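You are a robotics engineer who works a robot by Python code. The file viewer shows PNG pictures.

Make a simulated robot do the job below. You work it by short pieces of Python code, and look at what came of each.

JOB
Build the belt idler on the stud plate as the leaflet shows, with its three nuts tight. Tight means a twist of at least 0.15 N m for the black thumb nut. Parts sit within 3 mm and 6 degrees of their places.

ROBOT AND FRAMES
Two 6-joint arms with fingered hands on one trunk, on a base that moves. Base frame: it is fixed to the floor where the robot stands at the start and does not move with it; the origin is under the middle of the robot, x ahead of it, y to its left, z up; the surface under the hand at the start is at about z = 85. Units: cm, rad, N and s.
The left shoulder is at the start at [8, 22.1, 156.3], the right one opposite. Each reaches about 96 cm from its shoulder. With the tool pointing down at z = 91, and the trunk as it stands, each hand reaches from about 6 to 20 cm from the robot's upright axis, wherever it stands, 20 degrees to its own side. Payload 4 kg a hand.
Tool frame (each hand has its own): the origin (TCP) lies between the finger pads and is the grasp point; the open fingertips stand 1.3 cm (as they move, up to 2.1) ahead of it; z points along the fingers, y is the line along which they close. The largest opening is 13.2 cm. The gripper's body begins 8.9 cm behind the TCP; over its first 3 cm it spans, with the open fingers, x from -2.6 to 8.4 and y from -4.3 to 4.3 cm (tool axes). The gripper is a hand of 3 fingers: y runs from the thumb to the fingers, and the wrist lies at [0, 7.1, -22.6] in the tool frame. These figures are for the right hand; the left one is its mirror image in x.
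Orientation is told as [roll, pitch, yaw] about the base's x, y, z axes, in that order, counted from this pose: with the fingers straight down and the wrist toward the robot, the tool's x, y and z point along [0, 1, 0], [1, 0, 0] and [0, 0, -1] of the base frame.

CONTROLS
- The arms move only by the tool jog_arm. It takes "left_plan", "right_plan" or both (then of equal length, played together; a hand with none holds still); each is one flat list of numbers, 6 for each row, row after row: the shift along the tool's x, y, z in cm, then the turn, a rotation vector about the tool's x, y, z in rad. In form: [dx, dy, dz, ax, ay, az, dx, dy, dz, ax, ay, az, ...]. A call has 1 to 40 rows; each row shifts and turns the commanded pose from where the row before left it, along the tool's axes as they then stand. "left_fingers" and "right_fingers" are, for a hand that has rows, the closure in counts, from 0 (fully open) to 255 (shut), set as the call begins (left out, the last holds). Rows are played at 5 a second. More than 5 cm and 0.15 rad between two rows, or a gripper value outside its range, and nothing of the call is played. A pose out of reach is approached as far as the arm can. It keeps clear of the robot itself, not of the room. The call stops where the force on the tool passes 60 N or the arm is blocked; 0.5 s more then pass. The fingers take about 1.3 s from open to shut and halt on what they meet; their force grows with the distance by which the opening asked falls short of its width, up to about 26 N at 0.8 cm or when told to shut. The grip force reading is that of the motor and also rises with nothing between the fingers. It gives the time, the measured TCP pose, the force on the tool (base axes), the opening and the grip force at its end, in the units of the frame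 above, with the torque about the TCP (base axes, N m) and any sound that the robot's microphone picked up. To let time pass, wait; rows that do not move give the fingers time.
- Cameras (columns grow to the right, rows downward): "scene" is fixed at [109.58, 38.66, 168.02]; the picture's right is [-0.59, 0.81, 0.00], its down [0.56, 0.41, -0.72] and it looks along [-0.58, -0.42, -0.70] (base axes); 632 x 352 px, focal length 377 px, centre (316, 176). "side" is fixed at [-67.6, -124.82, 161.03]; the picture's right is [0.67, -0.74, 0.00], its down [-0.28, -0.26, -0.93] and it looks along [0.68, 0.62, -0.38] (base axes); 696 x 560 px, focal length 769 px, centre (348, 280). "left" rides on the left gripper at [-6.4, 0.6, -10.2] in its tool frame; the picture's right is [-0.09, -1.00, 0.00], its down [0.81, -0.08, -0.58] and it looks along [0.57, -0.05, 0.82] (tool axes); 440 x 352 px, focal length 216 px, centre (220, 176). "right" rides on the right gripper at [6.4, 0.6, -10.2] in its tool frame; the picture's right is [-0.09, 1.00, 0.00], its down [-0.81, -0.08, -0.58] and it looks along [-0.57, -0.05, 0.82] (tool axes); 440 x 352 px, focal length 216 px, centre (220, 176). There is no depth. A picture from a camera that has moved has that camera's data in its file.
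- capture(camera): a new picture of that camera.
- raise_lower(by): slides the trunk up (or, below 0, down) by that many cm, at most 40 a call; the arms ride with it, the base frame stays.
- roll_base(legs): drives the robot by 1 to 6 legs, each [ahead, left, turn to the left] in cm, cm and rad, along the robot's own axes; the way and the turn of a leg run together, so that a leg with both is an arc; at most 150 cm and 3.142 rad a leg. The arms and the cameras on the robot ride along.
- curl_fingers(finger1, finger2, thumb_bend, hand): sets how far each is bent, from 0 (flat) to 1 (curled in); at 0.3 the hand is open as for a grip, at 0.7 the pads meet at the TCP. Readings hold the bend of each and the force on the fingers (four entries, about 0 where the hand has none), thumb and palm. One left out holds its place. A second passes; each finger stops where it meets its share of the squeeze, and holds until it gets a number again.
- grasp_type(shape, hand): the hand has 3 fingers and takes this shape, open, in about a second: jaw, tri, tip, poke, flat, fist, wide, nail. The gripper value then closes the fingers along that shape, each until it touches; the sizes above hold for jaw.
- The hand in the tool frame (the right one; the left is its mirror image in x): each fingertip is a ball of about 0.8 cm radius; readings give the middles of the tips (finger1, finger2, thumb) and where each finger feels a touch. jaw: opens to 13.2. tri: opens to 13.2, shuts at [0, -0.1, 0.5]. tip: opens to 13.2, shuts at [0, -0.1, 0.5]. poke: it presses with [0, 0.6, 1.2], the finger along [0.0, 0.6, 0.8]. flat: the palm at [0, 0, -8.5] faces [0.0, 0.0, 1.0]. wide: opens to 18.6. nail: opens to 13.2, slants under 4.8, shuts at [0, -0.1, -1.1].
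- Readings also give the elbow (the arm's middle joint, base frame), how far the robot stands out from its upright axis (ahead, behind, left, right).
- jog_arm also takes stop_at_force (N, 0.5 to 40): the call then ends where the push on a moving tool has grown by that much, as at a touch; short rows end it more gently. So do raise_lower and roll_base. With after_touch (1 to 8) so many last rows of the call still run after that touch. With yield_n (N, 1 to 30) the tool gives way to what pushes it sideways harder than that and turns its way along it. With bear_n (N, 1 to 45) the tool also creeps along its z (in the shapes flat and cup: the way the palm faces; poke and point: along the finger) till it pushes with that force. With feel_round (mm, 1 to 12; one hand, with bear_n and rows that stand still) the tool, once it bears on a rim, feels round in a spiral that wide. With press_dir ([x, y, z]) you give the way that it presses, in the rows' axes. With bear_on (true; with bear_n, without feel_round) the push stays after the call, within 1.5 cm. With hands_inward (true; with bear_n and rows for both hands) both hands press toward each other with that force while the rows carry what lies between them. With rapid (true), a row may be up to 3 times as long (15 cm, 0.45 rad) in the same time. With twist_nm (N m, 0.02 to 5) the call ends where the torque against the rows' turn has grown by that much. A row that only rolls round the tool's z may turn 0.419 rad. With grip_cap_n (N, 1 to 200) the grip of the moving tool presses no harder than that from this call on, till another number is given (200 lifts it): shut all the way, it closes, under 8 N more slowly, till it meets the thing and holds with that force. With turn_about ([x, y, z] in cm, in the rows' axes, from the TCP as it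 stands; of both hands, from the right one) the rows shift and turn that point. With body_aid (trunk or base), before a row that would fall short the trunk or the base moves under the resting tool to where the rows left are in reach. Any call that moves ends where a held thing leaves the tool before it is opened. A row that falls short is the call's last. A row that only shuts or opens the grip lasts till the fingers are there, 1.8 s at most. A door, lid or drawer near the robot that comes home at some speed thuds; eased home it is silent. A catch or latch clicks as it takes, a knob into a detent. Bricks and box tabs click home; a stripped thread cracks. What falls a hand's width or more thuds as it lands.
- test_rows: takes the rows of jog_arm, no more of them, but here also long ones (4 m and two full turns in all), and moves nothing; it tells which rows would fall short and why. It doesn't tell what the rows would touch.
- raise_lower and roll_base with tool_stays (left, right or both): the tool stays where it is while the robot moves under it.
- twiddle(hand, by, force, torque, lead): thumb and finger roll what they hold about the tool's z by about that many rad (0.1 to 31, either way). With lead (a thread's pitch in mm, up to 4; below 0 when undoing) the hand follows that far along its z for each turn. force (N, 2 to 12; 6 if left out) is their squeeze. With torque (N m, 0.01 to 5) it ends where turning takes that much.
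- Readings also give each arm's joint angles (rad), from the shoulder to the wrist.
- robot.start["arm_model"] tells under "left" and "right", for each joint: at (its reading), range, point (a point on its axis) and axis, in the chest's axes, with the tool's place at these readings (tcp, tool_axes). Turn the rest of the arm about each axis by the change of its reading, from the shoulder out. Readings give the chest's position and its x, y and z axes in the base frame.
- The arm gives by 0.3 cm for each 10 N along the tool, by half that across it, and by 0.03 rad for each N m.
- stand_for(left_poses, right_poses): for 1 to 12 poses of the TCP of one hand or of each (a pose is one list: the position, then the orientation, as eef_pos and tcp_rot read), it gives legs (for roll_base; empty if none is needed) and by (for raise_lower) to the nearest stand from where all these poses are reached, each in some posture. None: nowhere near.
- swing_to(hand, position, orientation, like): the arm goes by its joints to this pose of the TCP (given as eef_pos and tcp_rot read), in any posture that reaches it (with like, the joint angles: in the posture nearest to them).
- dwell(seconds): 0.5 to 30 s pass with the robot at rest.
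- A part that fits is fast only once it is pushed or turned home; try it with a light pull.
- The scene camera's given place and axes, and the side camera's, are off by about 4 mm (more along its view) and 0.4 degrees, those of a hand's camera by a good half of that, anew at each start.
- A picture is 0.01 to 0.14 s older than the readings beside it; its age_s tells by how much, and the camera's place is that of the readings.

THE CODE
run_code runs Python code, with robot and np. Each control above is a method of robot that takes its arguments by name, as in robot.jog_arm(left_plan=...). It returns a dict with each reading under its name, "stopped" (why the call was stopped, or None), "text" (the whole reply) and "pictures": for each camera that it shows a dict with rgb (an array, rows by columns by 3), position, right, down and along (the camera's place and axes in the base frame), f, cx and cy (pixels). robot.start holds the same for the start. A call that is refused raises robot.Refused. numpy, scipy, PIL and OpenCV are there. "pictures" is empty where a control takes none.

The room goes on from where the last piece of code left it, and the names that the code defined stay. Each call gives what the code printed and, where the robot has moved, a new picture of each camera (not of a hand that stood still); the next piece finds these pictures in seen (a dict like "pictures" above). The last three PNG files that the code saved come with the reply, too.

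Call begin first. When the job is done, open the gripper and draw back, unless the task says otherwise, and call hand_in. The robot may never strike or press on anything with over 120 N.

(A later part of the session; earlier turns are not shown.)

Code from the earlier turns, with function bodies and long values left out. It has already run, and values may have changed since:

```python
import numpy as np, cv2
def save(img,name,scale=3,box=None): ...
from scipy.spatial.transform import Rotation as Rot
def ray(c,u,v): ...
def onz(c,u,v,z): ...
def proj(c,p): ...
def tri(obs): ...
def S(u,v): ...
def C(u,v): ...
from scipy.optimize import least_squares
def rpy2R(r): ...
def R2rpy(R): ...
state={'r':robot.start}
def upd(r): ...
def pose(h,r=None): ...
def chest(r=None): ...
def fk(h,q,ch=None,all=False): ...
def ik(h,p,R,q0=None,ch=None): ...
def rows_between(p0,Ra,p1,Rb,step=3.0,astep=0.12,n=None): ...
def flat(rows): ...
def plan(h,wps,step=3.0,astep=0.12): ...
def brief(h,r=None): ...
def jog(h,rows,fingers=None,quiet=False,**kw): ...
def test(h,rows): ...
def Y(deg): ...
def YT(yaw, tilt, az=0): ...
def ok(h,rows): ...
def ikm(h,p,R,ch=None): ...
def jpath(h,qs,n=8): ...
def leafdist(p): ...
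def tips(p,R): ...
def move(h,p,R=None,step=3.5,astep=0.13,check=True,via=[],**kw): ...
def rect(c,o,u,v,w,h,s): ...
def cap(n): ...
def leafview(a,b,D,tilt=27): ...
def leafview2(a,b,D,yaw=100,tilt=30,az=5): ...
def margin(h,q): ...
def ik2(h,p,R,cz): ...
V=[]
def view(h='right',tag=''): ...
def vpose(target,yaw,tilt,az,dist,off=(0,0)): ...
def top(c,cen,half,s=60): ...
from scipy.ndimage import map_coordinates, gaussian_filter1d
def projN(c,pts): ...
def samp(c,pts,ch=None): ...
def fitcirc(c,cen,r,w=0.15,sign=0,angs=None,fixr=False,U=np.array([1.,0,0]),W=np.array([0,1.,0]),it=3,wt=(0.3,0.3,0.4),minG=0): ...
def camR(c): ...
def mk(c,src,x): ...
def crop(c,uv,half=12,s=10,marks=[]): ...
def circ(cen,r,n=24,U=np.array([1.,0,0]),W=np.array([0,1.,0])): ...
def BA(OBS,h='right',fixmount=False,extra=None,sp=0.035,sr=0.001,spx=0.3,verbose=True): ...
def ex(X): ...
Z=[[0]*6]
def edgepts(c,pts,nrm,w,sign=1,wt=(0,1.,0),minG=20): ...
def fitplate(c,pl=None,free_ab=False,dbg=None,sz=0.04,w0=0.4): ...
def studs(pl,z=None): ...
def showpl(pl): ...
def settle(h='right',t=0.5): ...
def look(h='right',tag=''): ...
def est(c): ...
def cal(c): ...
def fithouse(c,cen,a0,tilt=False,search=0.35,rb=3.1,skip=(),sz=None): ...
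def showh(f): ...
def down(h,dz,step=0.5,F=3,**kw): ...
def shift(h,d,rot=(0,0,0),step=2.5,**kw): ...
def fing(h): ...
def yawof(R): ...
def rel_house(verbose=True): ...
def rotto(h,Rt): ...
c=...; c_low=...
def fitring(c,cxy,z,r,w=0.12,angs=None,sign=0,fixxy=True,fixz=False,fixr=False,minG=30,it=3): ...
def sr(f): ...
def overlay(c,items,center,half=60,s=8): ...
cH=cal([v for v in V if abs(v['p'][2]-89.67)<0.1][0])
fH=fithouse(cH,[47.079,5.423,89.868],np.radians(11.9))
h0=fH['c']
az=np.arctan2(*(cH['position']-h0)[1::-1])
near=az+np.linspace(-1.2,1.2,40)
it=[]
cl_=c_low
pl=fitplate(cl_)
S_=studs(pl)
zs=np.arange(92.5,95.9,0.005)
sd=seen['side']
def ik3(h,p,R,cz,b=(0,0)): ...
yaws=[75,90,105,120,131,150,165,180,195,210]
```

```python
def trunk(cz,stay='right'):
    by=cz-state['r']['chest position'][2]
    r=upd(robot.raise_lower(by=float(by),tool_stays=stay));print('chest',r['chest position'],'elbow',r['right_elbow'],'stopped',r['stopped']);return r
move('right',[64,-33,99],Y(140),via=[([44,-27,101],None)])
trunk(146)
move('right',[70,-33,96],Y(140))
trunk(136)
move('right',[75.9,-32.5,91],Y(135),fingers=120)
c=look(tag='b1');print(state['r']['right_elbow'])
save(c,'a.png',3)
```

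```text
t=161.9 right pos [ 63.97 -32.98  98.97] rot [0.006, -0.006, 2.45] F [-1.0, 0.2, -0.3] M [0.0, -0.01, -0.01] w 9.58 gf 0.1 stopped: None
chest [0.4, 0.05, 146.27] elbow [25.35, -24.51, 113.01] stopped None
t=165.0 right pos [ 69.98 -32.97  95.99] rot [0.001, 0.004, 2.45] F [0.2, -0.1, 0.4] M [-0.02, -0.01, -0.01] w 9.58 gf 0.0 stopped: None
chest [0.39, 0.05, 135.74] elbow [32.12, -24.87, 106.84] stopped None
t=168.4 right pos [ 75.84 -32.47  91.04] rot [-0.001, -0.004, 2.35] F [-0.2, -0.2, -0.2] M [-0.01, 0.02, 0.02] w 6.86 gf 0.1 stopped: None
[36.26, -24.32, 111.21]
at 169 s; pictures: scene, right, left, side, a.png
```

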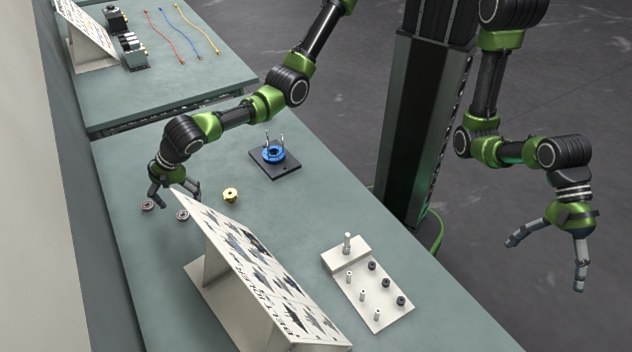

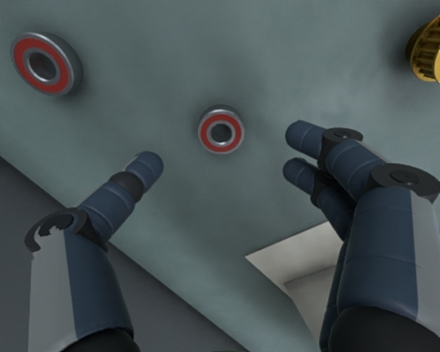

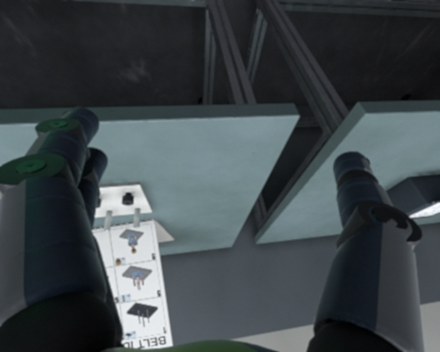

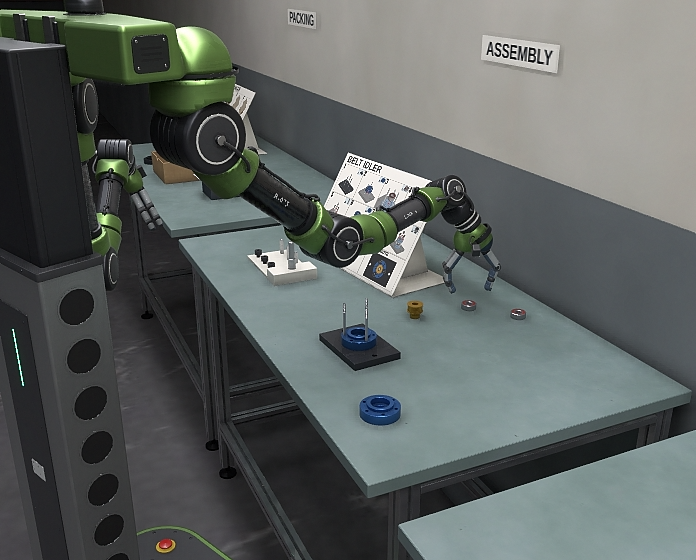

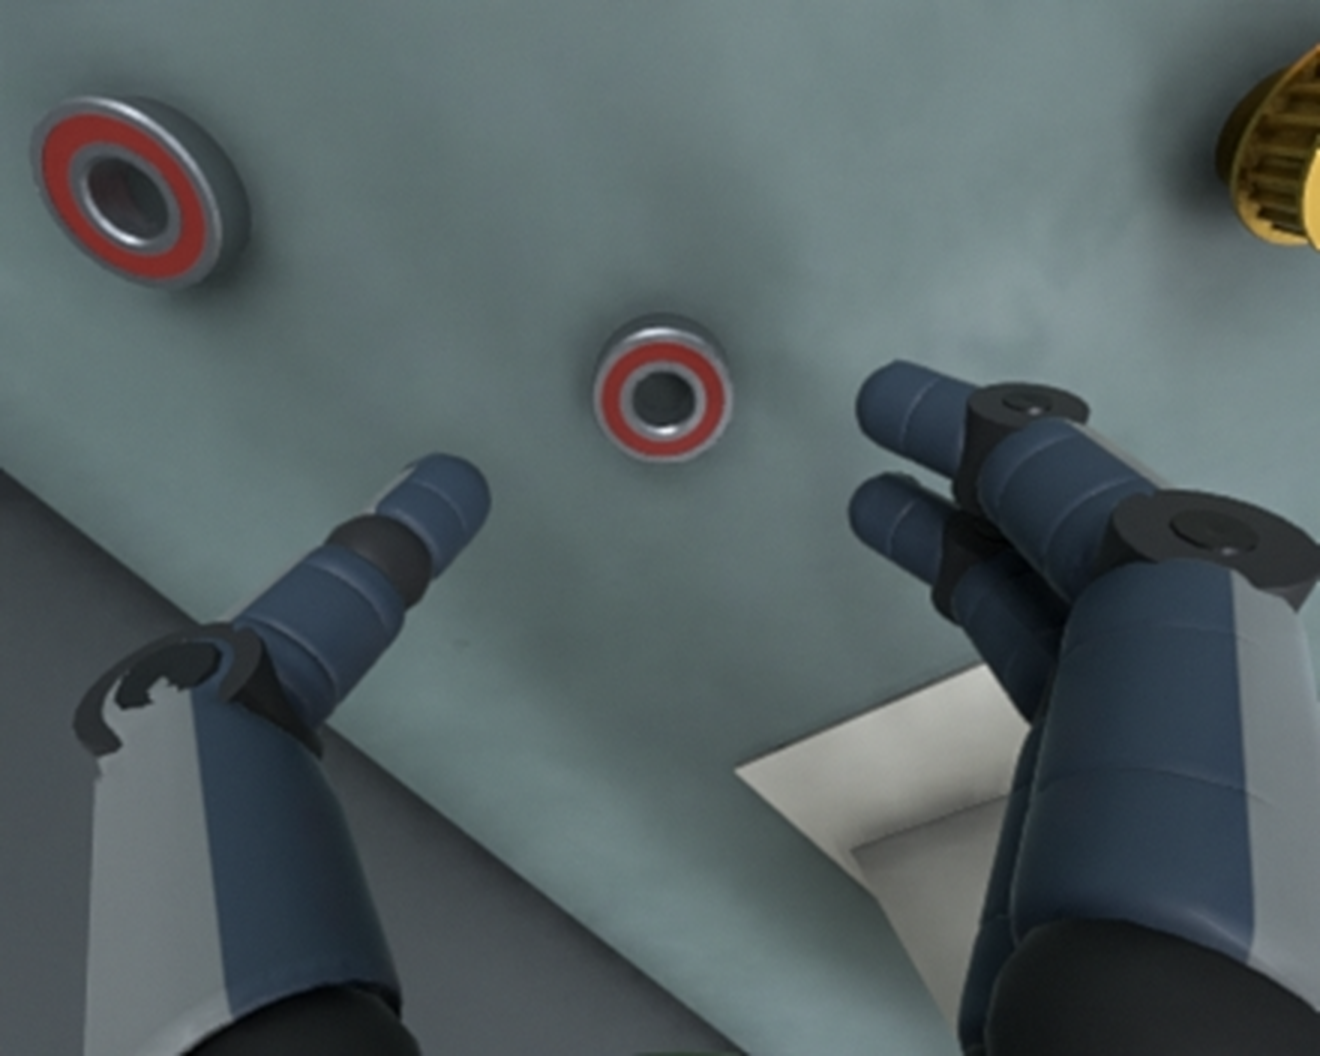

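```python
def redmask_center(c,p,rad=2.2):
    g=np.arange(-rad,rad,0.04);Xg,Yg=np.meshgrid(g,g);I=np.nan_to_num(samp(c,p+np.stack([Xg,Yg,0*Xg],-1)))
    m=(I[...,0]-I[...,1]>35)
    if m.sum()<50: return None
    return p+[Xg[m].mean(),Yg[m].mean(),0]
BR=dict(ro=1.5,ri=1.0)
def redpts(c,cen,ro,ri,w=0.18,Rt=np.eye(3)):
    a=np.linspace(0,2*np.pi,60,endpoint=False);N=np.stack([np.cos(a),np.sin(a),0*a],1)@Rt.T;out=[]
    for k,(r,sg) in enumerate(((ro,-1),(ri,1))):
        q,m,I=edgepts(c,cen+r*N,N,w,sign=sg,wt=(1,-.5,-.5),minG=120)
        out+=[(k,x) for x in q[m]]
    return np.array([o[0] for o in out]),np.array([o[1] for o in out])
def fitbear(c,cen,freer=False,sz=5,tilt=False,coarse=True):
    cen=np.array(cen,float);z0=cen[2]
    if coarse:
        for i in range(2):
            cc=redmask_center(c,cen)
            if cc is None: return None
            cen=cc
    x=np.r_[cen,BR['ro'],BR['ri'],0,0]
    for it in range(3):
        K,Q=redpts(c,x[:3],x[3],x[4],0.25 if it==0 else 0.15,Rot.from_rotvec([x[5],x[6],0]).as_matrix());D=Q-c['position']
        def f(x):
            n=Rot.from_rotvec([x[5],x[6],0]).as_matrix()[:,2]
            Qq=c['position']+D*(((x[:3]-c['position'])@n)/(D@n))[:,None]
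            sr_=1 if freer else 1e-4
            return np.r_[(np.linalg.norm(Qq-x[:3],axis=1)-x[3:5][K])/0.015,(x[2]-z0)/sz,(x[3]-BR['ro'])/sr_,(x[4]-BR['ri'])/sr_,x[5:7]/(0.2 if tilt else 1e-5)]
        s=least_squares(f,x,loss='soft_l1',x_scale='jac');x=s.x
    return dict(c=x[:3],ro=x[3],ri=x[4],tilt=x[5:7],n=len(K),res=float(np.median(abs(s.fun[:len(K)]))*0.015))
def showb(f): return f"c={f['c'].round(3).tolist()} ro={f['ro']:.3f} ri={f['ri']:.3f} tilt={np.degrees(f['tilt']).round(1).tolist()} n={f['n']} res={f['res']:.3f}"
cb1=c
fb=fitbear(c,onz(c,221,133,86.1),True,1e-4);print(showb(fb))
fb2=fitbear(c,onz(c,42,65,86.1),True,1e-4);print(showb(fb2))
move('right',[fb['c'][0],fb['c'][1],87.6],Y(135),step=1.5)
cb2=look(tag='b1')
for z in(86.0,86.1,86.2,86.3):
    print(z,showb(fitbear(cb1,[*fb['c'][:2],z],True,1e-4)),'|',showb(fitbear(cb2,[*fb['c'][:2],z],True,1e-4)))
f=fitbear(cb2,[*fb['c'][:2],86.1],True,1e-4)
save(overlay(cb2,[(circ(f['c'],1.75,48),(0,255,0)),(circ(f['c']-[0,0,1.1],1.75,48),(255,255,0)),(circ(f['c'],0.6,24),(0,255,0)),(circ(f['c'],0.75,24),(0,255,255))],f['c'],45,10),'a.png',1)
```

```text
c=[76.317, -32.3, 86.1] ro=1.510 ri=1.072 tilt=[0.0, -0.0] n=120 res=0.004
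c=[79.96, -43.738, 86.1] ro=1.518 ri=1.062 tilt=[0.0, -0.0] n=120 res=0.004
t=169.9 right pos [ 76.4  -32.25  87.87] rot [-0.003, -0.005, 2.36] F [-0.2, 0.4, -0.3] M [-0.01, -0.01, -0.02] w 6.91 gf 0.0 stopped: None
86.0 c=[76.352, -32.271, 86.0] ro=1.520 ri=1.079 tilt=[0.0, -0.0] n=120 res=0.004 | c=[76.407, -32.22, 86.0] ro=1.537 ri=1.088 tilt=[-0.0, 0.0] n=120 res=0.004
86.1 c=[76.317, -32.3, 86.1] ro=1.510 ri=1.072 tilt=[0.0, -0.0] n=120 res=0.004 | c=[76.367, -32.256, 86.1] ro=1.524 ri=1.078 tilt=[-0.0, 0.0] n=120 res=0.004
86.2 c=[76.283, -32.329, 86.2] ro=1.500 ri=1.065 tilt=[0.0, -0.0] n=120 res=0.004 | c=[76.327, -32.292, 86.2] ro=1.510 ri=1.069 tilt=[-0.0, 0.0] n=120 res=0.004
86.3 c=[76.248, -32.358, 86.3] ro=1.490 ri=1.057 tilt=[0.0, -0.0] n=120 res=0.004 | c=[76.286, -32.328, 86.3] ro=1.497 ri=1.060 tilt=[-0.0, 0.0] n=120 res=0.004
at 170 s; pictures: scene, right, side, a.png
```

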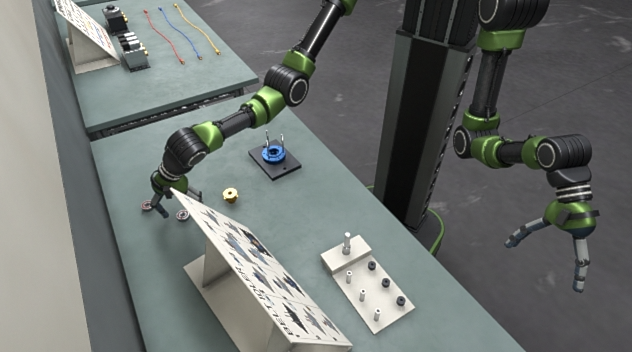

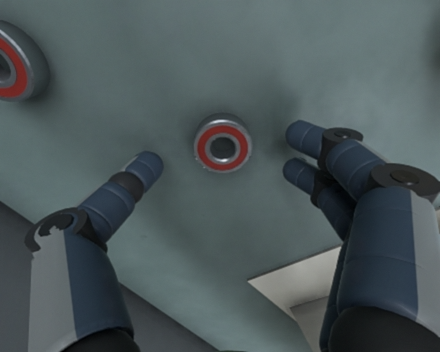

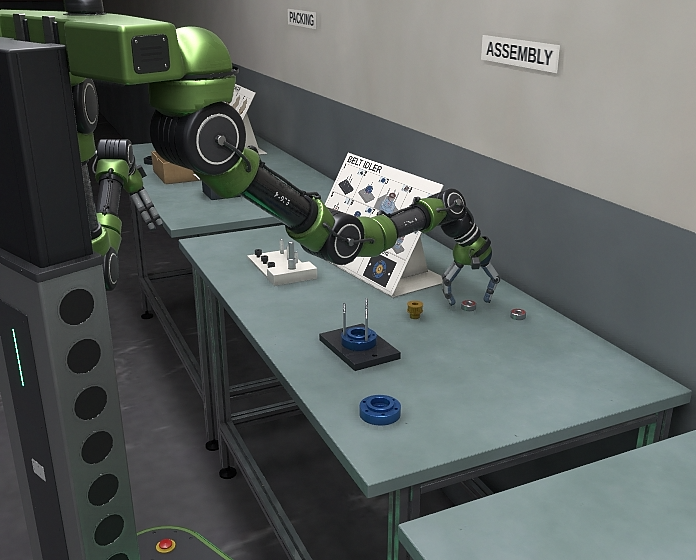

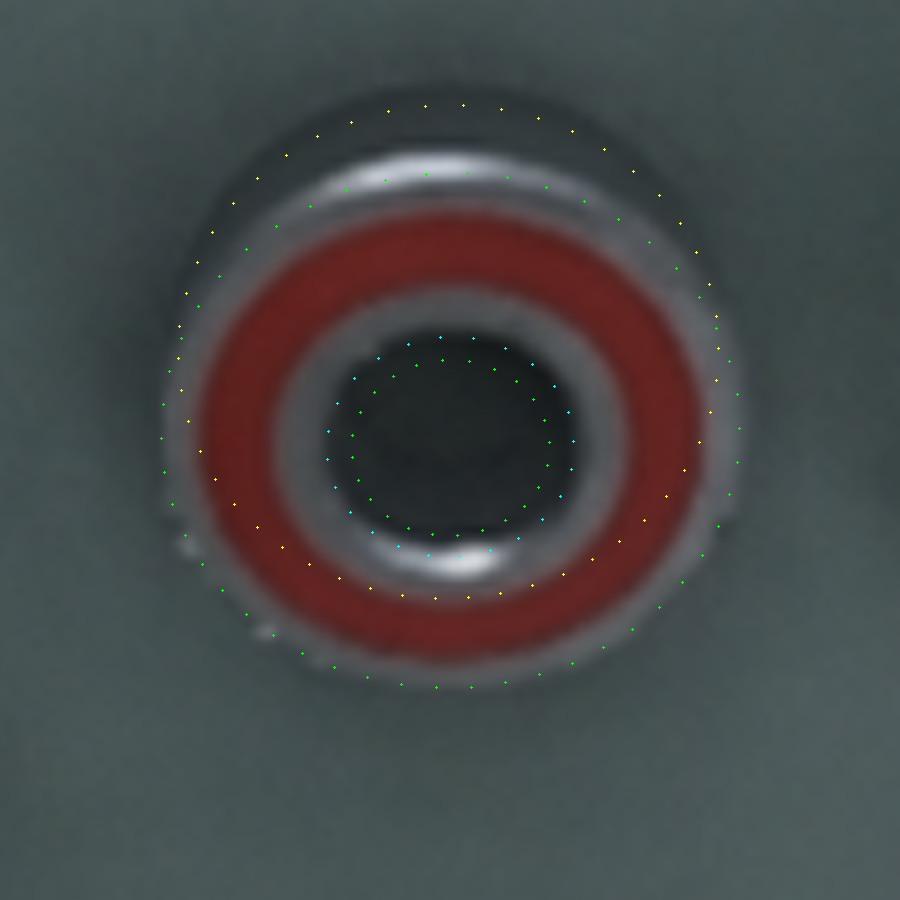

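```python
BR=dict(ro=1.50,ri=1.063)
def servo(h,p,R=None,tol=0.06,n=4,**kw):
    for i in range(n):
        c=look(h)
        d=np.array(p)-c['pe']
        if np.abs(d).max()<tol: break
        shift(h,d,(0,0,0) if R is None or i>0 else rotto(h,R),step=1.0,quiet=True,**kw)
    else: c=look(h)
    print('servo',c['pe'].round(3),'err',(np.array(p)-c['pe']).round(3));return c
jog('right',Z*3,fingers=160,quiet=True)
c=look();fb=fitbear(c,[76.3,-32.3,86.25]);print(showb(fb))
c=servo('right',[fb['c'][0],fb['c'][1],86.55],Y(135))
fb=fitbear(c,[76.3,-32.3,86.25]);print(showb(fb),c['R'].T@(fb['c']-c['pe']))
jog('right',Z*6,fingers=255,grip_cap_n=10);fing('right')
c=look();fb=fitbear(c,fb['c'],tilt=True);print(showb(fb),c['R'].T@(fb['c']-c['pe']))
shift('right',[0,0,3],step=0.75);fing('right')
c=look();fb=fitbear(c,fb['c']+[0,0,3],tilt=True);print(showb(fb),c['R'].T@(fb['c']-c['pe']))
save(c,'a.png',3)
```

```text
c=[76.295, -32.327, 86.282] ro=1.500 ri=1.063 tilt=[0.0, -0.0] n=120 res=0.004
servo [ 76.23 -32.36  86.53] err [0.07 0.03 0.02]
c=[76.21, -32.357, 86.172] ro=1.500 ri=1.063 tilt=[-0.0, 0.0] n=120 res=0.004 [0.01 0.02 0.36]
t=179.3 right pos [ 76.25 -32.41  86.52] rot [0.002, 0.004, 2.357] F [-0.3, -0.6, -0.3] M [-0.03, 0.01, 0.03] w 2.74 gf 10.4 stopped: None
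  tips [[1.26, 2.26, 0.6], [-1.27, 2.19, 0.51], [-0.03, -2.18, 0.44]] ff [6.1, 3.9, 0.0, 0.0, 10.1, 0.0] touch [[0.95, 1.68, 0.61], [-0.88, 1.82, 0.51], [0.0, -1.59, 0.37]]
c=[76.105, -32.261, 86.209] ro=1.500 ri=1.063 tilt=[-0.1, -1.1] n=120 res=0.005 [0.02 0.15 0.3 ]
t=181.1 right pos [ 76.44 -32.39  89.7 ] rot [0.002, 0.004, 2.357] F [0.5, 0.6, -1.2] M [-0.01, 0.02, 0.03] w 2.74 gf 10.1 stopped: None
  tips [[1.26, 2.26, 0.6], [-1.27, 2.19, 0.51], [-0.03, -2.18, 0.44]] ff [6.1, 3.9, 0.0, 0.0, 10.0, 0.0] touch [[1.06, 1.68, 0.63], [-0.78, 1.78, 0.48], [0.02, -1.61, 0.45]]
c=[76.269, -32.342, 89.39] ro=1.500 ri=1.063 tilt=[-0.1, -1.0] n=120 res=0.005 [0.03 0.15 0.3 ]
at 182 s; pictures: scene, right, side, a.png
```

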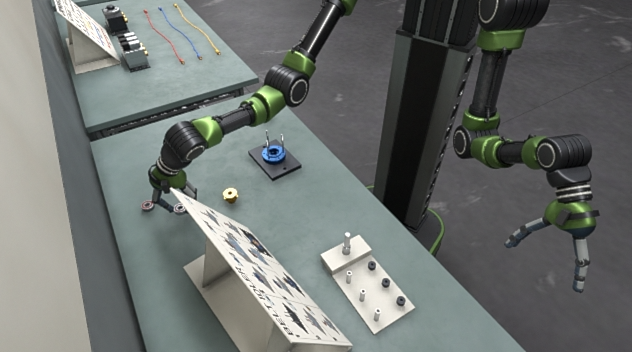

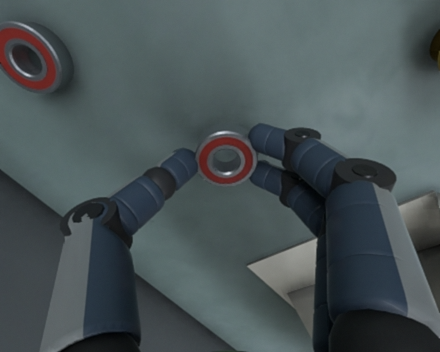

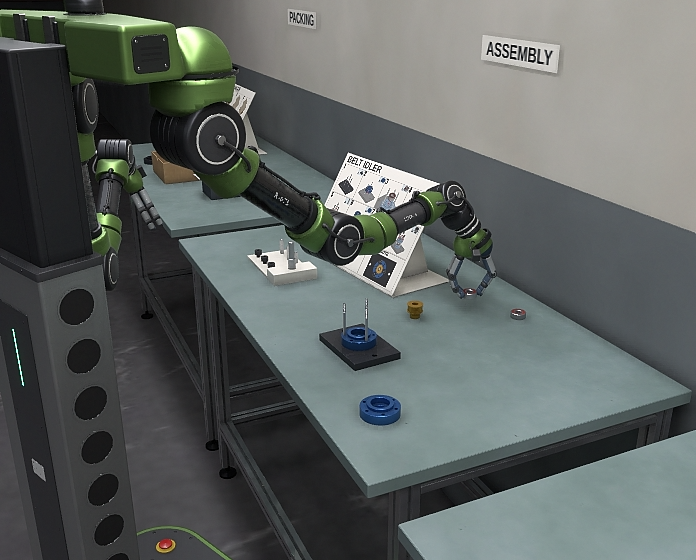

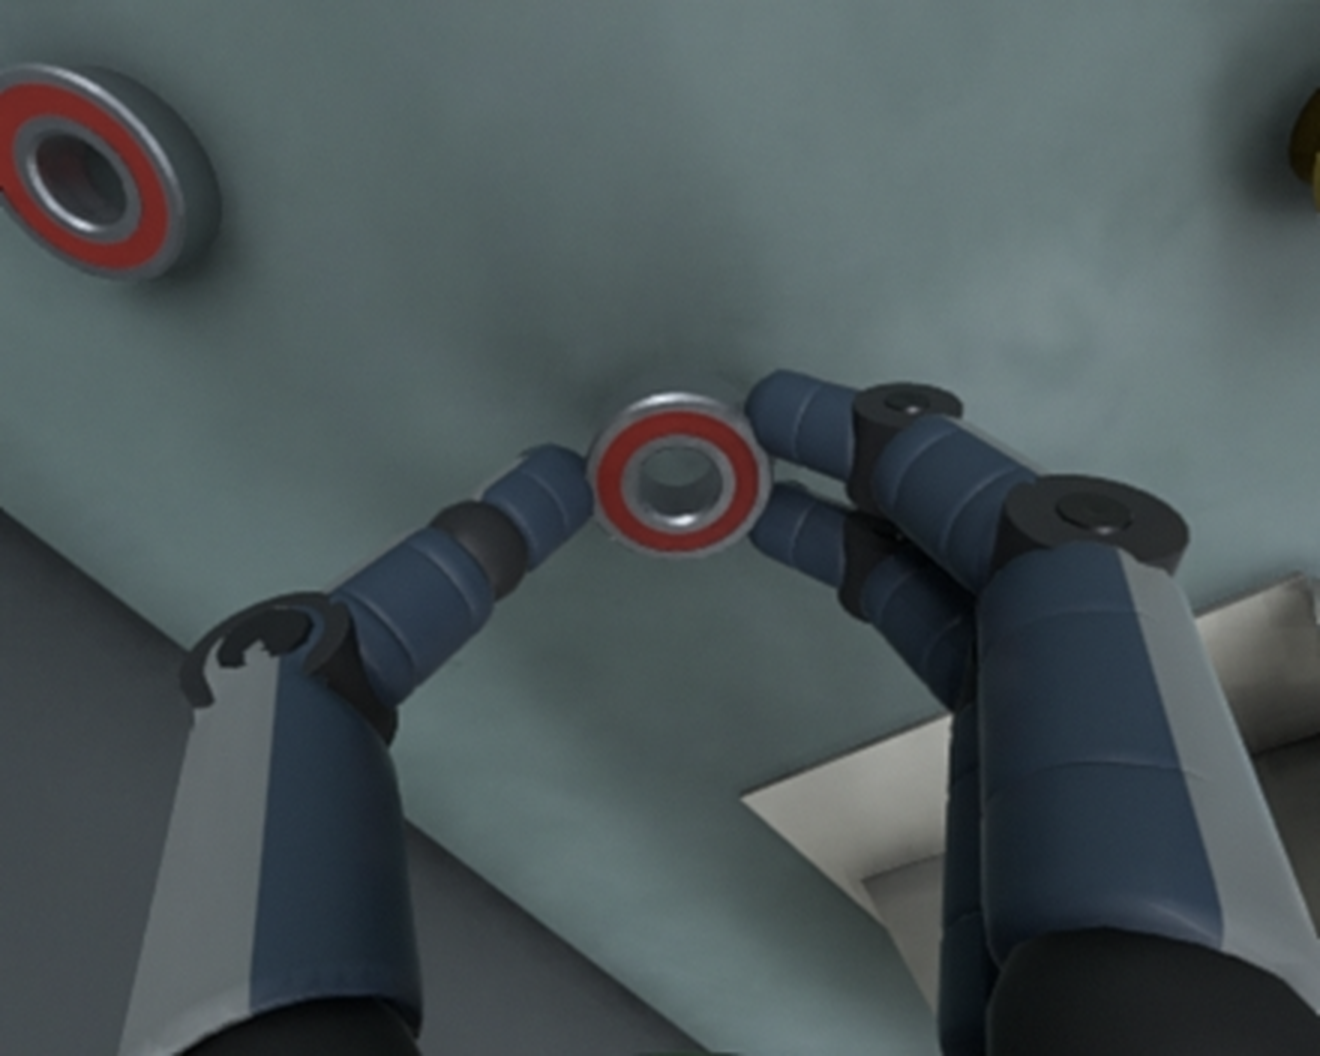

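```python
inb=c['R'].T@(fb['c']-c['pe'])
move('right',[70,-33,97],Y(138))
trunk(146)
move('right',[62,-32,100],Y(135))
trunk(155)
ey=np.array([np.cos(np.radians(131.3)),np.sin(np.radians(131.3)),0]);ex_=np.array([-ey[1],ey[0],0])
move('right',np.array([42.6,-27.15,98.3])+ey*0.45,Y(131.3),via=[([42.6,-27.1,100],Y(131.3))])
def rel_bear(hz=1.87,verbose=True,skip=(1,3,5)):
    c=look();pl=fitplate(c)
    fb=fitbear(c,c['pe']+c['R']@inb,tilt=True,coarse=False)
    fh=fithouse(c,pl['c']+[0,0,hz],pl['th'],skip=skip,search=0.2,sz=0.03)
    print('plate',showpl(pl));print('bear',showb(fb),'inhand',c['R'].T@(fb['c']-c['pe']));print('house',showh(fh) if fh else None)
    d=pl['c']-fb['c'];print('need (tool xy)',(c['R'].T@d)[:2].round(3),'bearing top above plate',-d[2].round(2),'studC in tool',(c['R'].T@(studs(pl)[2]-c['pe'])).round(2),'rpy',state['r']['right_tcp_rot'])
    return c,d,fb,fh,pl
c,d,fb,fh,pl=rel_bear()
save(c,'a.png',3)
```

```text
t=182.9 right pos [ 70.16 -32.8   96.93] rot [0.005, 0.001, 2.411] F [-0.7, -0.1, 0.1] M [0.0, 0.03, 0.0] w 2.74 gf 9.8 stopped: None
chest [0.47, 0.03, 146.04] elbow [30.53, -24.33, 116.12] stopped None
t=186.3 right pos [ 62.16 -31.95  99.98] rot [-0.005, 0.007, 2.354] F [-0.8, 0.8, -1.2] M [-0.01, 0.0, -0.01] w 2.8 gf 10.4 stopped: None
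chest [0.3, 0.04, 155.09] elbow [22.38, -23.2, 120.22] stopped None
t=190.6 right pos [ 42.33 -26.61  98.51] rot [0.0, -0.002, 2.285] F [-0.6, 0.3, -0.8] M [0.02, -0.02, 0.01] w 2.8 gf 10.0 stopped: None
few holes [(2, array([231.02,  73.02]), np.float64(0.2898892969807503)), (4, array([182.85, 109.23]), np.float64(0.28915671360687123))]
plate c=[42.556, -27.048, 86.525] th=71.36 a=7.945 b=5.460 n=[5, 36, 57, 55] res=0.007
bear c=[42.21, -26.524, 98.133] ro=1.500 ri=1.063 tilt=[0.5, -1.6] n=120 res=0.007 inhand [0.01 0.13 0.31]
house None
need (tool xy) [ 0.08 -0.65] bearing top above plate 11.61 studC in tool [0.12 2.6  2.73] rpy [0.0, -0.002, 2.285]
at 191 s; pictures: scene, right, left, side, a.png
```

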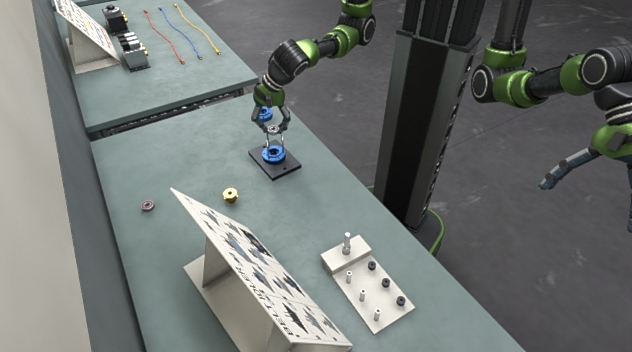

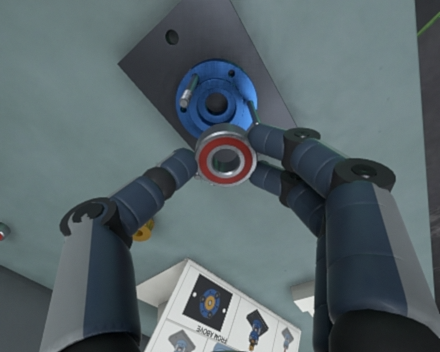

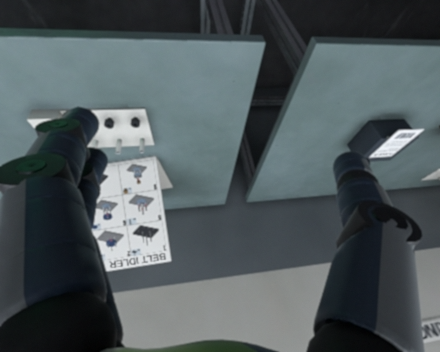

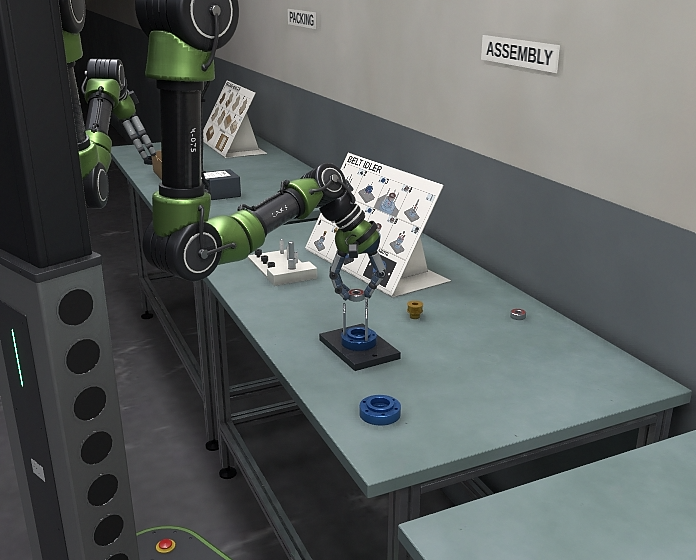

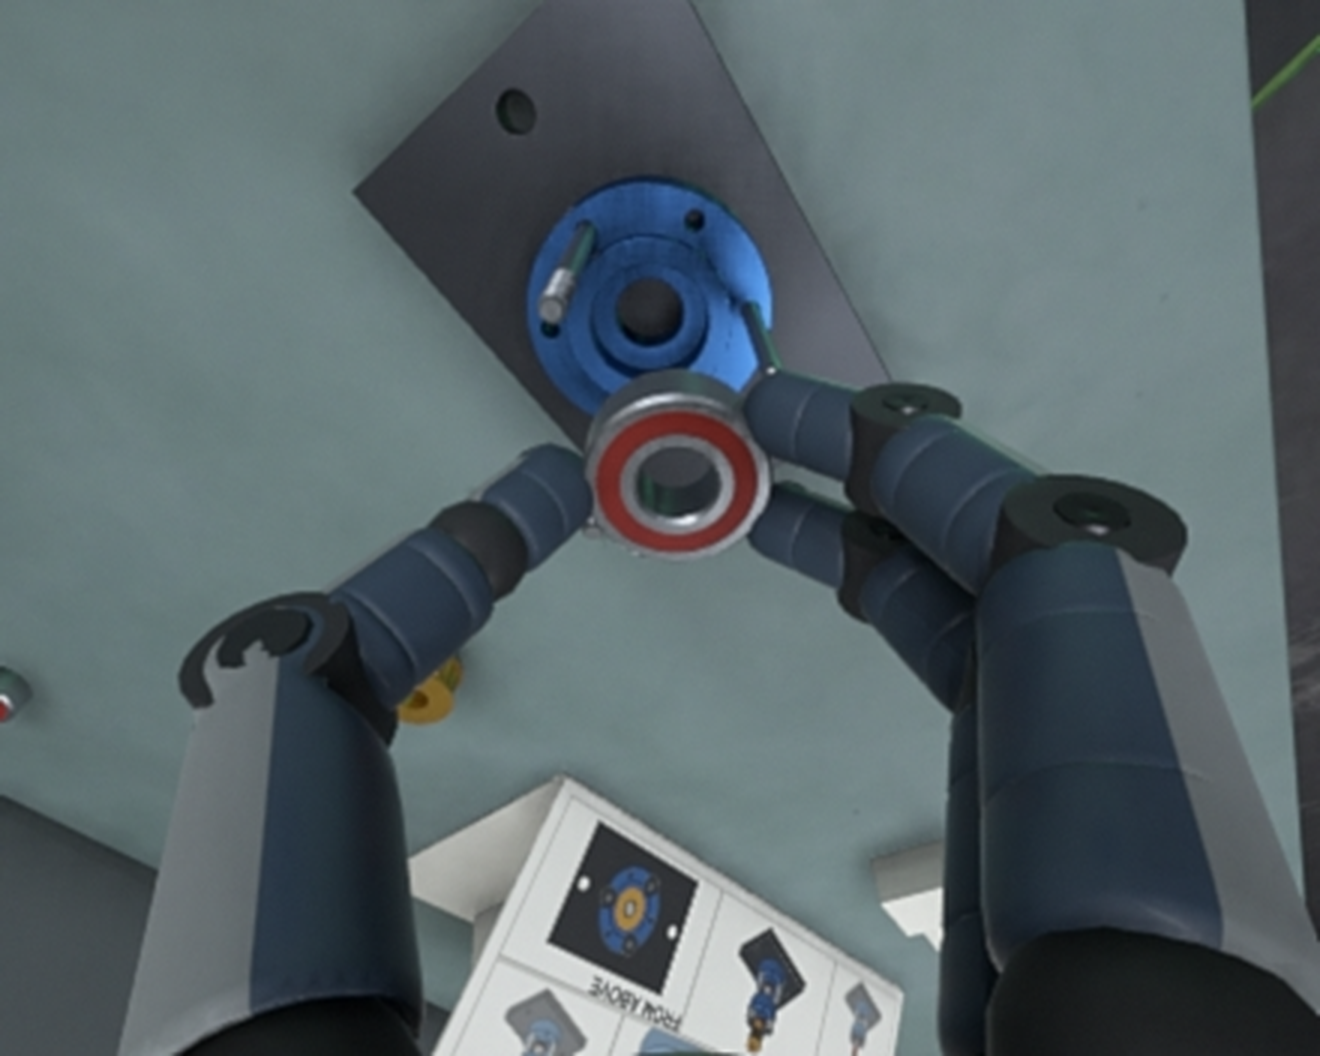

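```python
shift('right',ex_*0.1+[0,0,-1.0]);c,d,fb,fh,pl=rel_bear()
sC=c['R'].T@(studs(pl)[2]-c['pe'])
if abs(sC[0])>0.05:
    shift('right',ex_*sC[0]);c,d,fb,fh,pl=rel_bear()
r=down('right',2.4,0.15,3);fing('right')
c,d,fb,fh,pl=rel_bear()
save(c,'a.png',3)
```

```text
t=191.7 right pos [ 42.29 -26.65  97.4 ] rot [0.0, -0.002, 2.285] F [0.0, -0.3, -0.1] M [0.01, 0.01, -0.04] w 2.8 gf 9.6 stopped: None
few holes [(2, array([230.45,  76.67]), np.float64(0.2958856784070771))]
plate c=[42.616, -27.093, 86.516] th=71.35 a=7.945 b=5.460 n=[4, 36, 55, 46] res=0.006
bear c=[42.142, -26.556, 97.109] ro=1.500 ri=1.063 tilt=[0.6, -1.6] n=120 res=0.007 inhand [0.02 0.13 0.3 ]
house None
need (tool xy) [-0.01 -0.74] bearing top above plate 10.59 studC in tool [0.03 2.51 1.71] rpy [0.0, -0.002, 2.285]
t=195.9 right pos [ 42.14 -26.8   94.98] rot [0.0, -0.002, 2.285] F [0.1, 0.2, -0.9] M [0.01, -0.03, -0.03] w 2.81 gf 9.9 stopped: None
  tips [[1.18, 2.22, 0.51], [-1.27, 2.19, 0.51], [-0.05, -2.28, 0.35]] ff [6.8, 4.3, 0.0, 0.1, 10.3, 0.0] touch [[0.99, 1.68, 0.47], [-0.8, 1.86, 0.56], [-0.03, -1.61, 0.43]]
few holes [(2, array([232.75,  84.67]), np.float64(0.29771363887979674))]
plate c=[42.57, -27.131, 86.5] th=71.27 a=7.945 b=5.460 n=[21, 35, 53, 55] res=0.007
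bear c=[42.083, -26.678, 94.667] ro=1.500 ri=1.063 tilt=[0.2, -0.7] n=120 res=0.007 inhand [0.01 0.12 0.29]
house None
need (tool xy) [-0.07 -0.68] bearing top above plate 8.17 studC in tool [-0.05  2.56 -0.73] rpy [0.0, -0.002, 2.285]
at 196 s; pictures: scene, right, side, a.png
```

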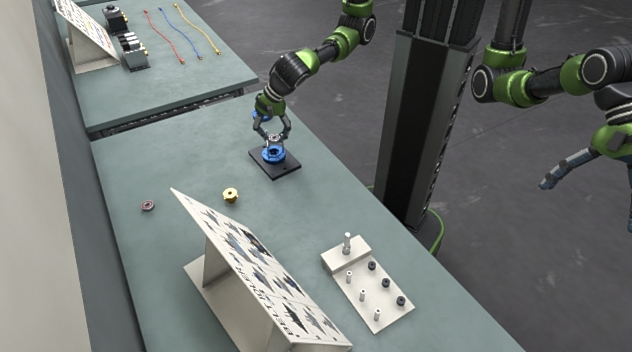

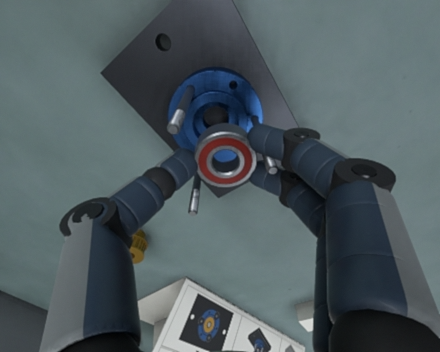

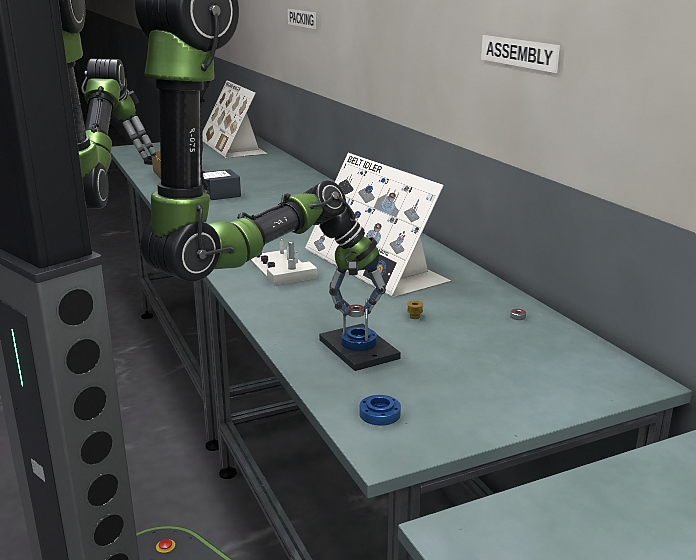

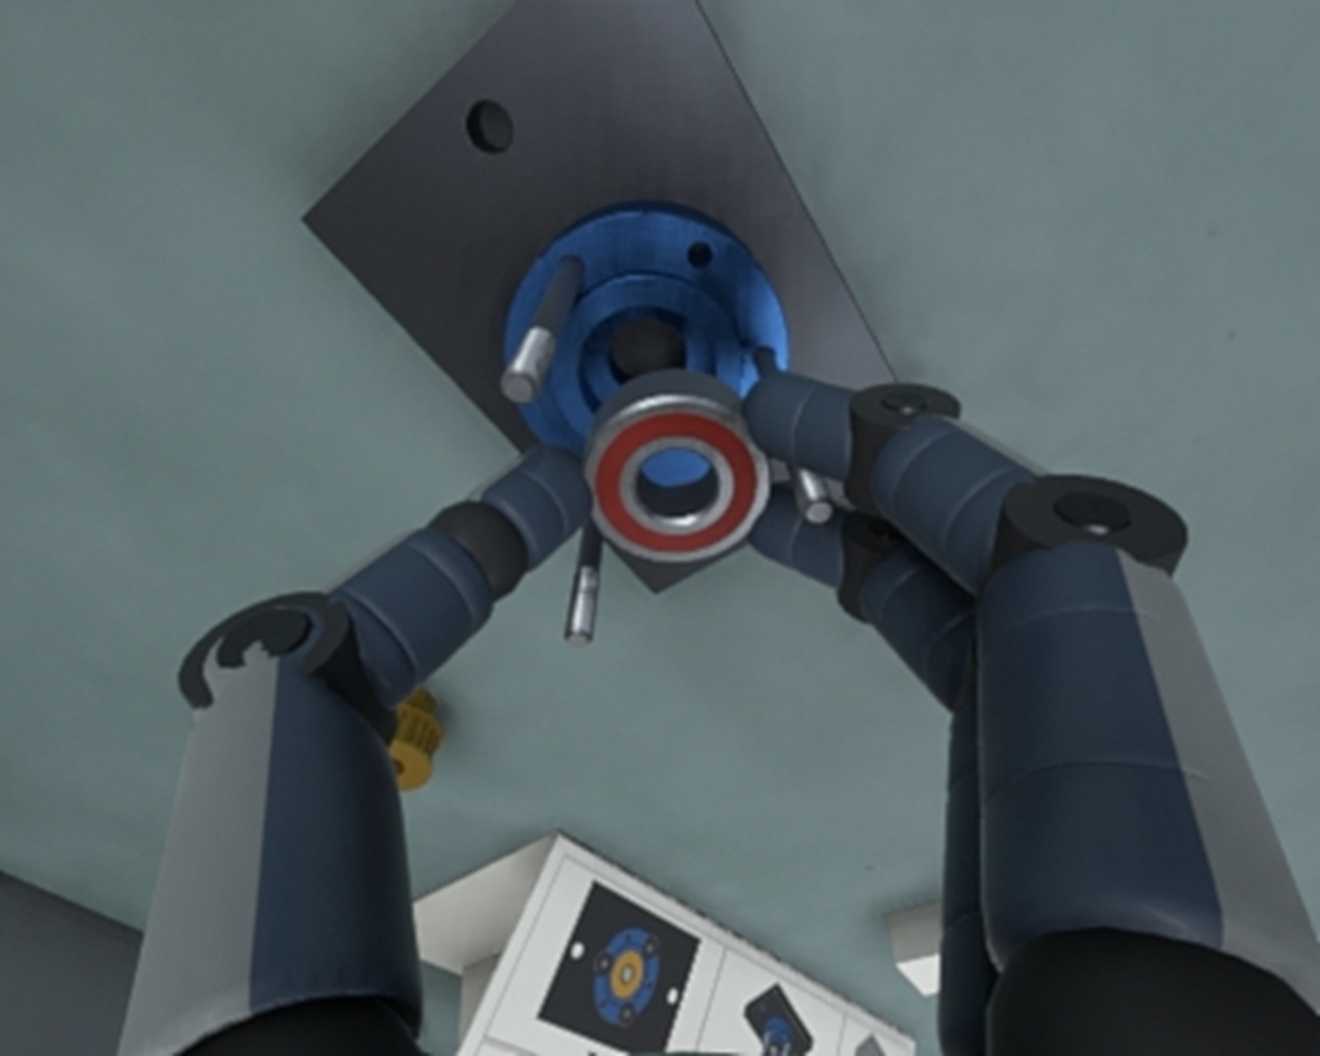

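```python
r=down('right',3.9,0.25,3.5);fing('right')
c,d,fb,fh,pl=rel_bear()
if not r['stopped']:
    r=shift('right',d*[1,1,0],step=0.1,stop_at_force=4);fing('right')
    c,d,fb,fh,pl=rel_bear()
save(c,'a.png',3)
```

```text
t=200.1 right pos [ 42.38 -26.64  91.14] rot [0.0, -0.002, 2.285] F [0.3, 0.1, -0.5] M [0.0, -0.01, 0.02] w 2.81 gf 9.5 stopped: None
  tips [[1.18, 2.22, 0.51], [-1.27, 2.19, 0.51], [-0.05, -2.28, 0.35]] ff [6.9, 4.2, 0.1, 0.1, 10.3, 0.0] touch [[1.02, 1.76, 0.51], [-0.87, 1.76, 0.53], [-0.11, -1.54, 0.49]]
few holes [(2, array([235.33,  97.07]), np.float64(0.3072833663127953))]
plate c=[42.572, -27.129, 86.454] th=71.27 a=7.945 b=5.460 n=[31, 32, 42, 55] res=0.005
bear c=[42.205, -26.539, 90.77] ro=1.500 ri=1.063 tilt=[0.2, -0.9] n=120 res=0.008 inhand [-0.    0.12  0.3 ]
house None
need (tool xy) [ 0.11 -0.69] bearing top above plate 4.32 studC in tool [ 0.13  2.54 -4.57] rpy [0.0, -0.002, 2.285]
t=202.3 right pos [ 42.58 -27.28  91.16] rot [0.0, -0.002, 2.285] F [0.5, 0.5, -1.2] M [0.02, 0.03, -0.02] w 2.81 gf 10.3 stopped: None
  tips [[1.18, 2.22, 0.51], [-1.27, 2.19, 0.51], [-0.05, -2.28, 0.35]] ff [6.8, 4.4, 0.0, 0.1, 10.1, 0.1] touch [[0.99, 1.67, 0.49], [-0.69, 1.94, 0.47], [-0.08, -1.6, 0.39]]
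few holes [(2, array([246.89,  99.55]), np.float64(0.3019707940186287))]
plate c=[42.592, -27.139, 86.516] th=71.28 a=7.945 b=5.460 n=[28, 33, 45, 57] res=0.006
bear c=[42.491, -27.178, 90.877] ro=1.500 ri=1.063 tilt=[0.2, -0.9] n=120 res=0.006 inhand [-0.    0.12  0.3 ]
house None
need (tool xy) [-0.1  -0.04] bearing top above plate 4.36 studC in tool [-0.09  3.19 -4.52] rpy [0.0, -0.002, 2.285]
at 203 s; pictures: scene, right, side, a.png
```

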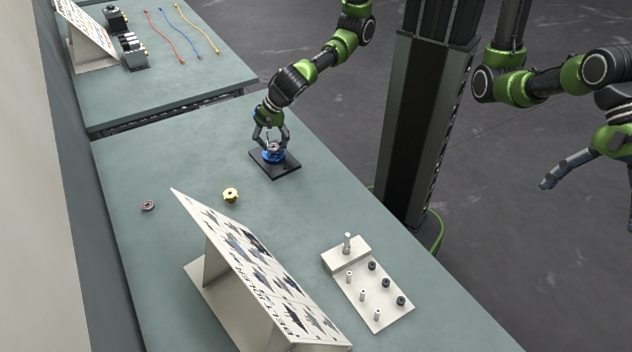

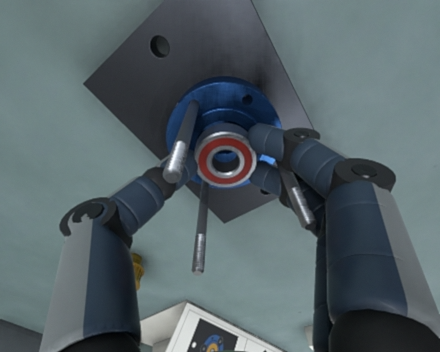

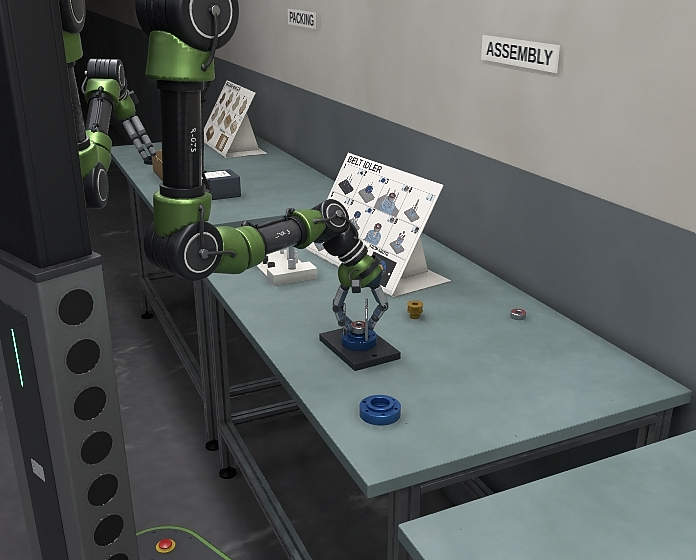

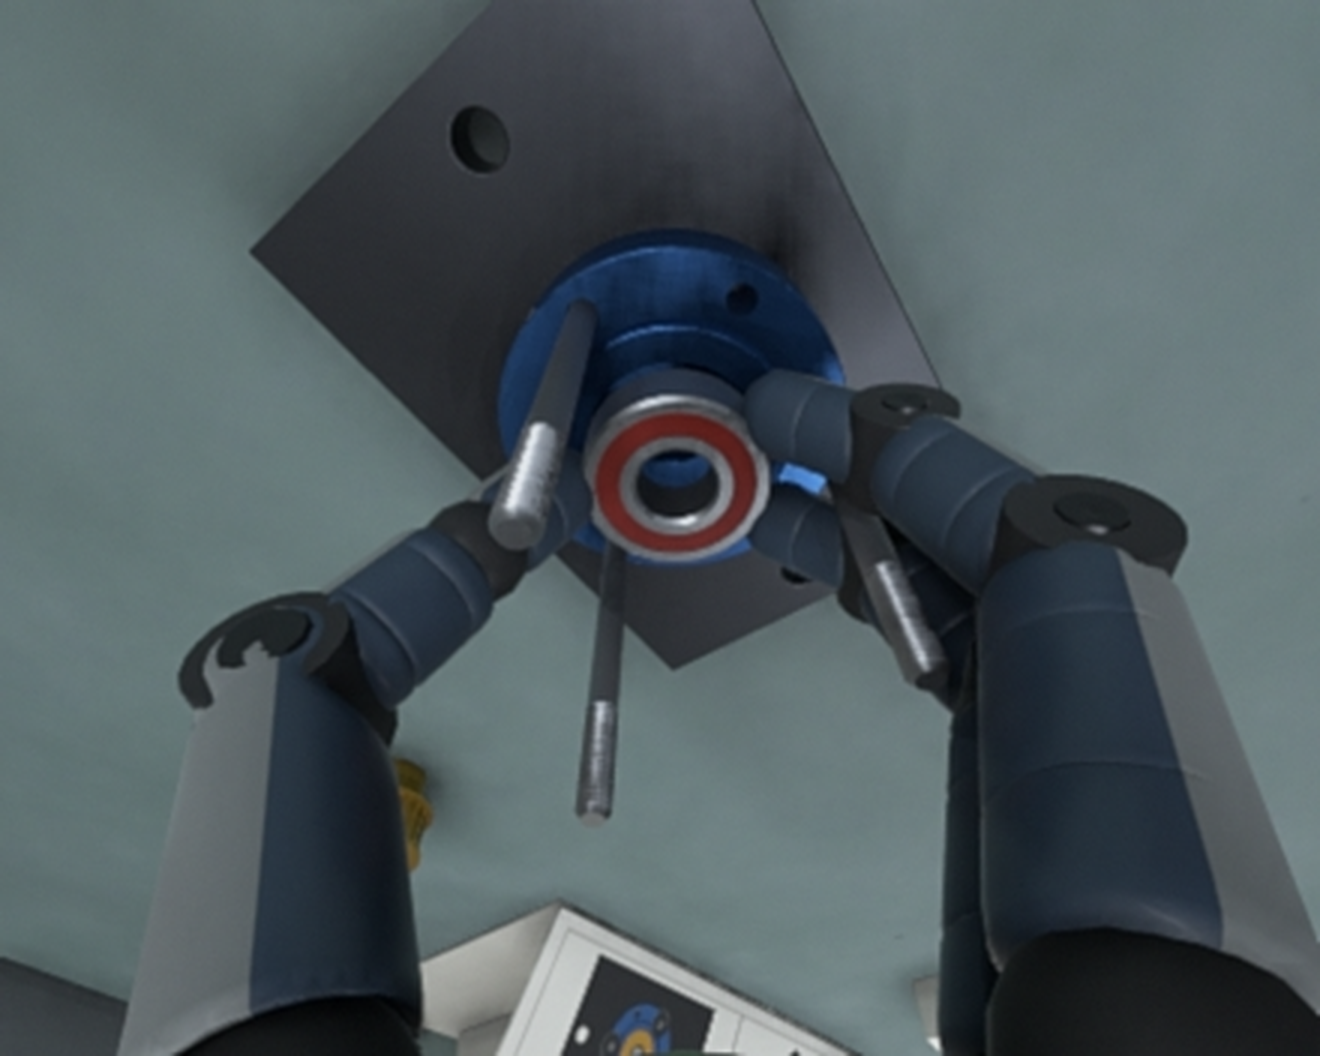

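```python
def house_from_hole(c,pl,hz=1.87,k=2):
    a=pl['th']+k*np.pi/3;o=3.1*np.array([np.cos(a),np.sin(a),0])
    f=fitcirc(c,pl['c']+o+[0,0,hz],0.3,0.13,sign=1,wt=(0.1,0.3,0.6))
    return f['c']-o-pl['c']
def blue_outline(c,cen,thick=1.87):
    # silhouette of the flange: top edge on the far side, bottom edge on the near side
    a=np.linspace(0,2*np.pi,120,endpoint=False);N=np.stack([np.cos(a),np.sin(a),0*a],1);x=np.array(cen,float)
    for it in range(2):
        P_=x+3.74*N;nearside=((c['position']-P_)*N).sum(1)>0;dz=np.where(nearside,-thick,0);P_[:,2]+=dz
        q,m,I=edgepts(c,P_,N,0.25,sign=-1,wt=(-1,0,1),minG=60)
        o=np.nan_to_num(I[:,-4:].mean(1));i_=np.nan_to_num(I[:,:4].mean(1));m&=(o[:,2]-o[:,0]<13)&(i_[:,2]-i_[:,0]>20)
        s=least_squares(lambda y:np.linalg.norm(q[m,:2]-y[:2],axis=1)-y[2],np.r_[x[:2],3.74],loss='cauchy',f_scale=0.02);x[:2]=s.x[:2]
    return x,s.x[2],int(m.sum())
print(house_from_hole(c,pl));o=blue_outline(c,pl['c']+[0,0,1.87]);print(o[0]-pl['c'],o[1:])
shift('right',d*[1,1,0]+[0,0,-0.4],step=0.1,stop_at_force=4)
c,d,fb,fh,pl=rel_bear();print(house_from_hole(c,pl));o=blue_outline(c,pl['c']+[0,0,1.87]);print(o[0]-pl['c'],o[1:],d)
```

```text
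[-0.02  0.01  1.87]
[ 0.01 -0.    1.87] (np.float64(3.7688034061625304), 79)
t=204.2 right pos [ 42.61 -27.28  90.81] rot [0.0, -0.002, 2.285] F [-0.2, 1.1, 0.0] M [-0.01, 0.01, 0.0] w 2.81 gf 10.1 stopped: None
few holes [(2, array([248.61, 100.94]), np.float64(0.3049763713183959))]
plate c=[42.633, -27.094, 86.494] th=71.29 a=7.945 b=5.460 n=[28, 33, 42, 59] res=0.005
bear c=[42.583, -27.171, 90.477] ro=1.500 ri=1.063 tilt=[0.2, -0.7] n=120 res=0.007 inhand [0.   0.12 0.3 ]
house None
need (tool xy) [-0.09  0.02] bearing top above plate 3.98 studC in tool [-0.07  3.25 -4.91] rpy [0.0, -0.002, 2.285]
[-0.02  0.01  1.87]
[ 0.01 -0.02  1.87] (np.float64(3.754400769738932), 88) [ 0.05  0.08 -3.98]
at 205 s; pictures: scene, right, side
```

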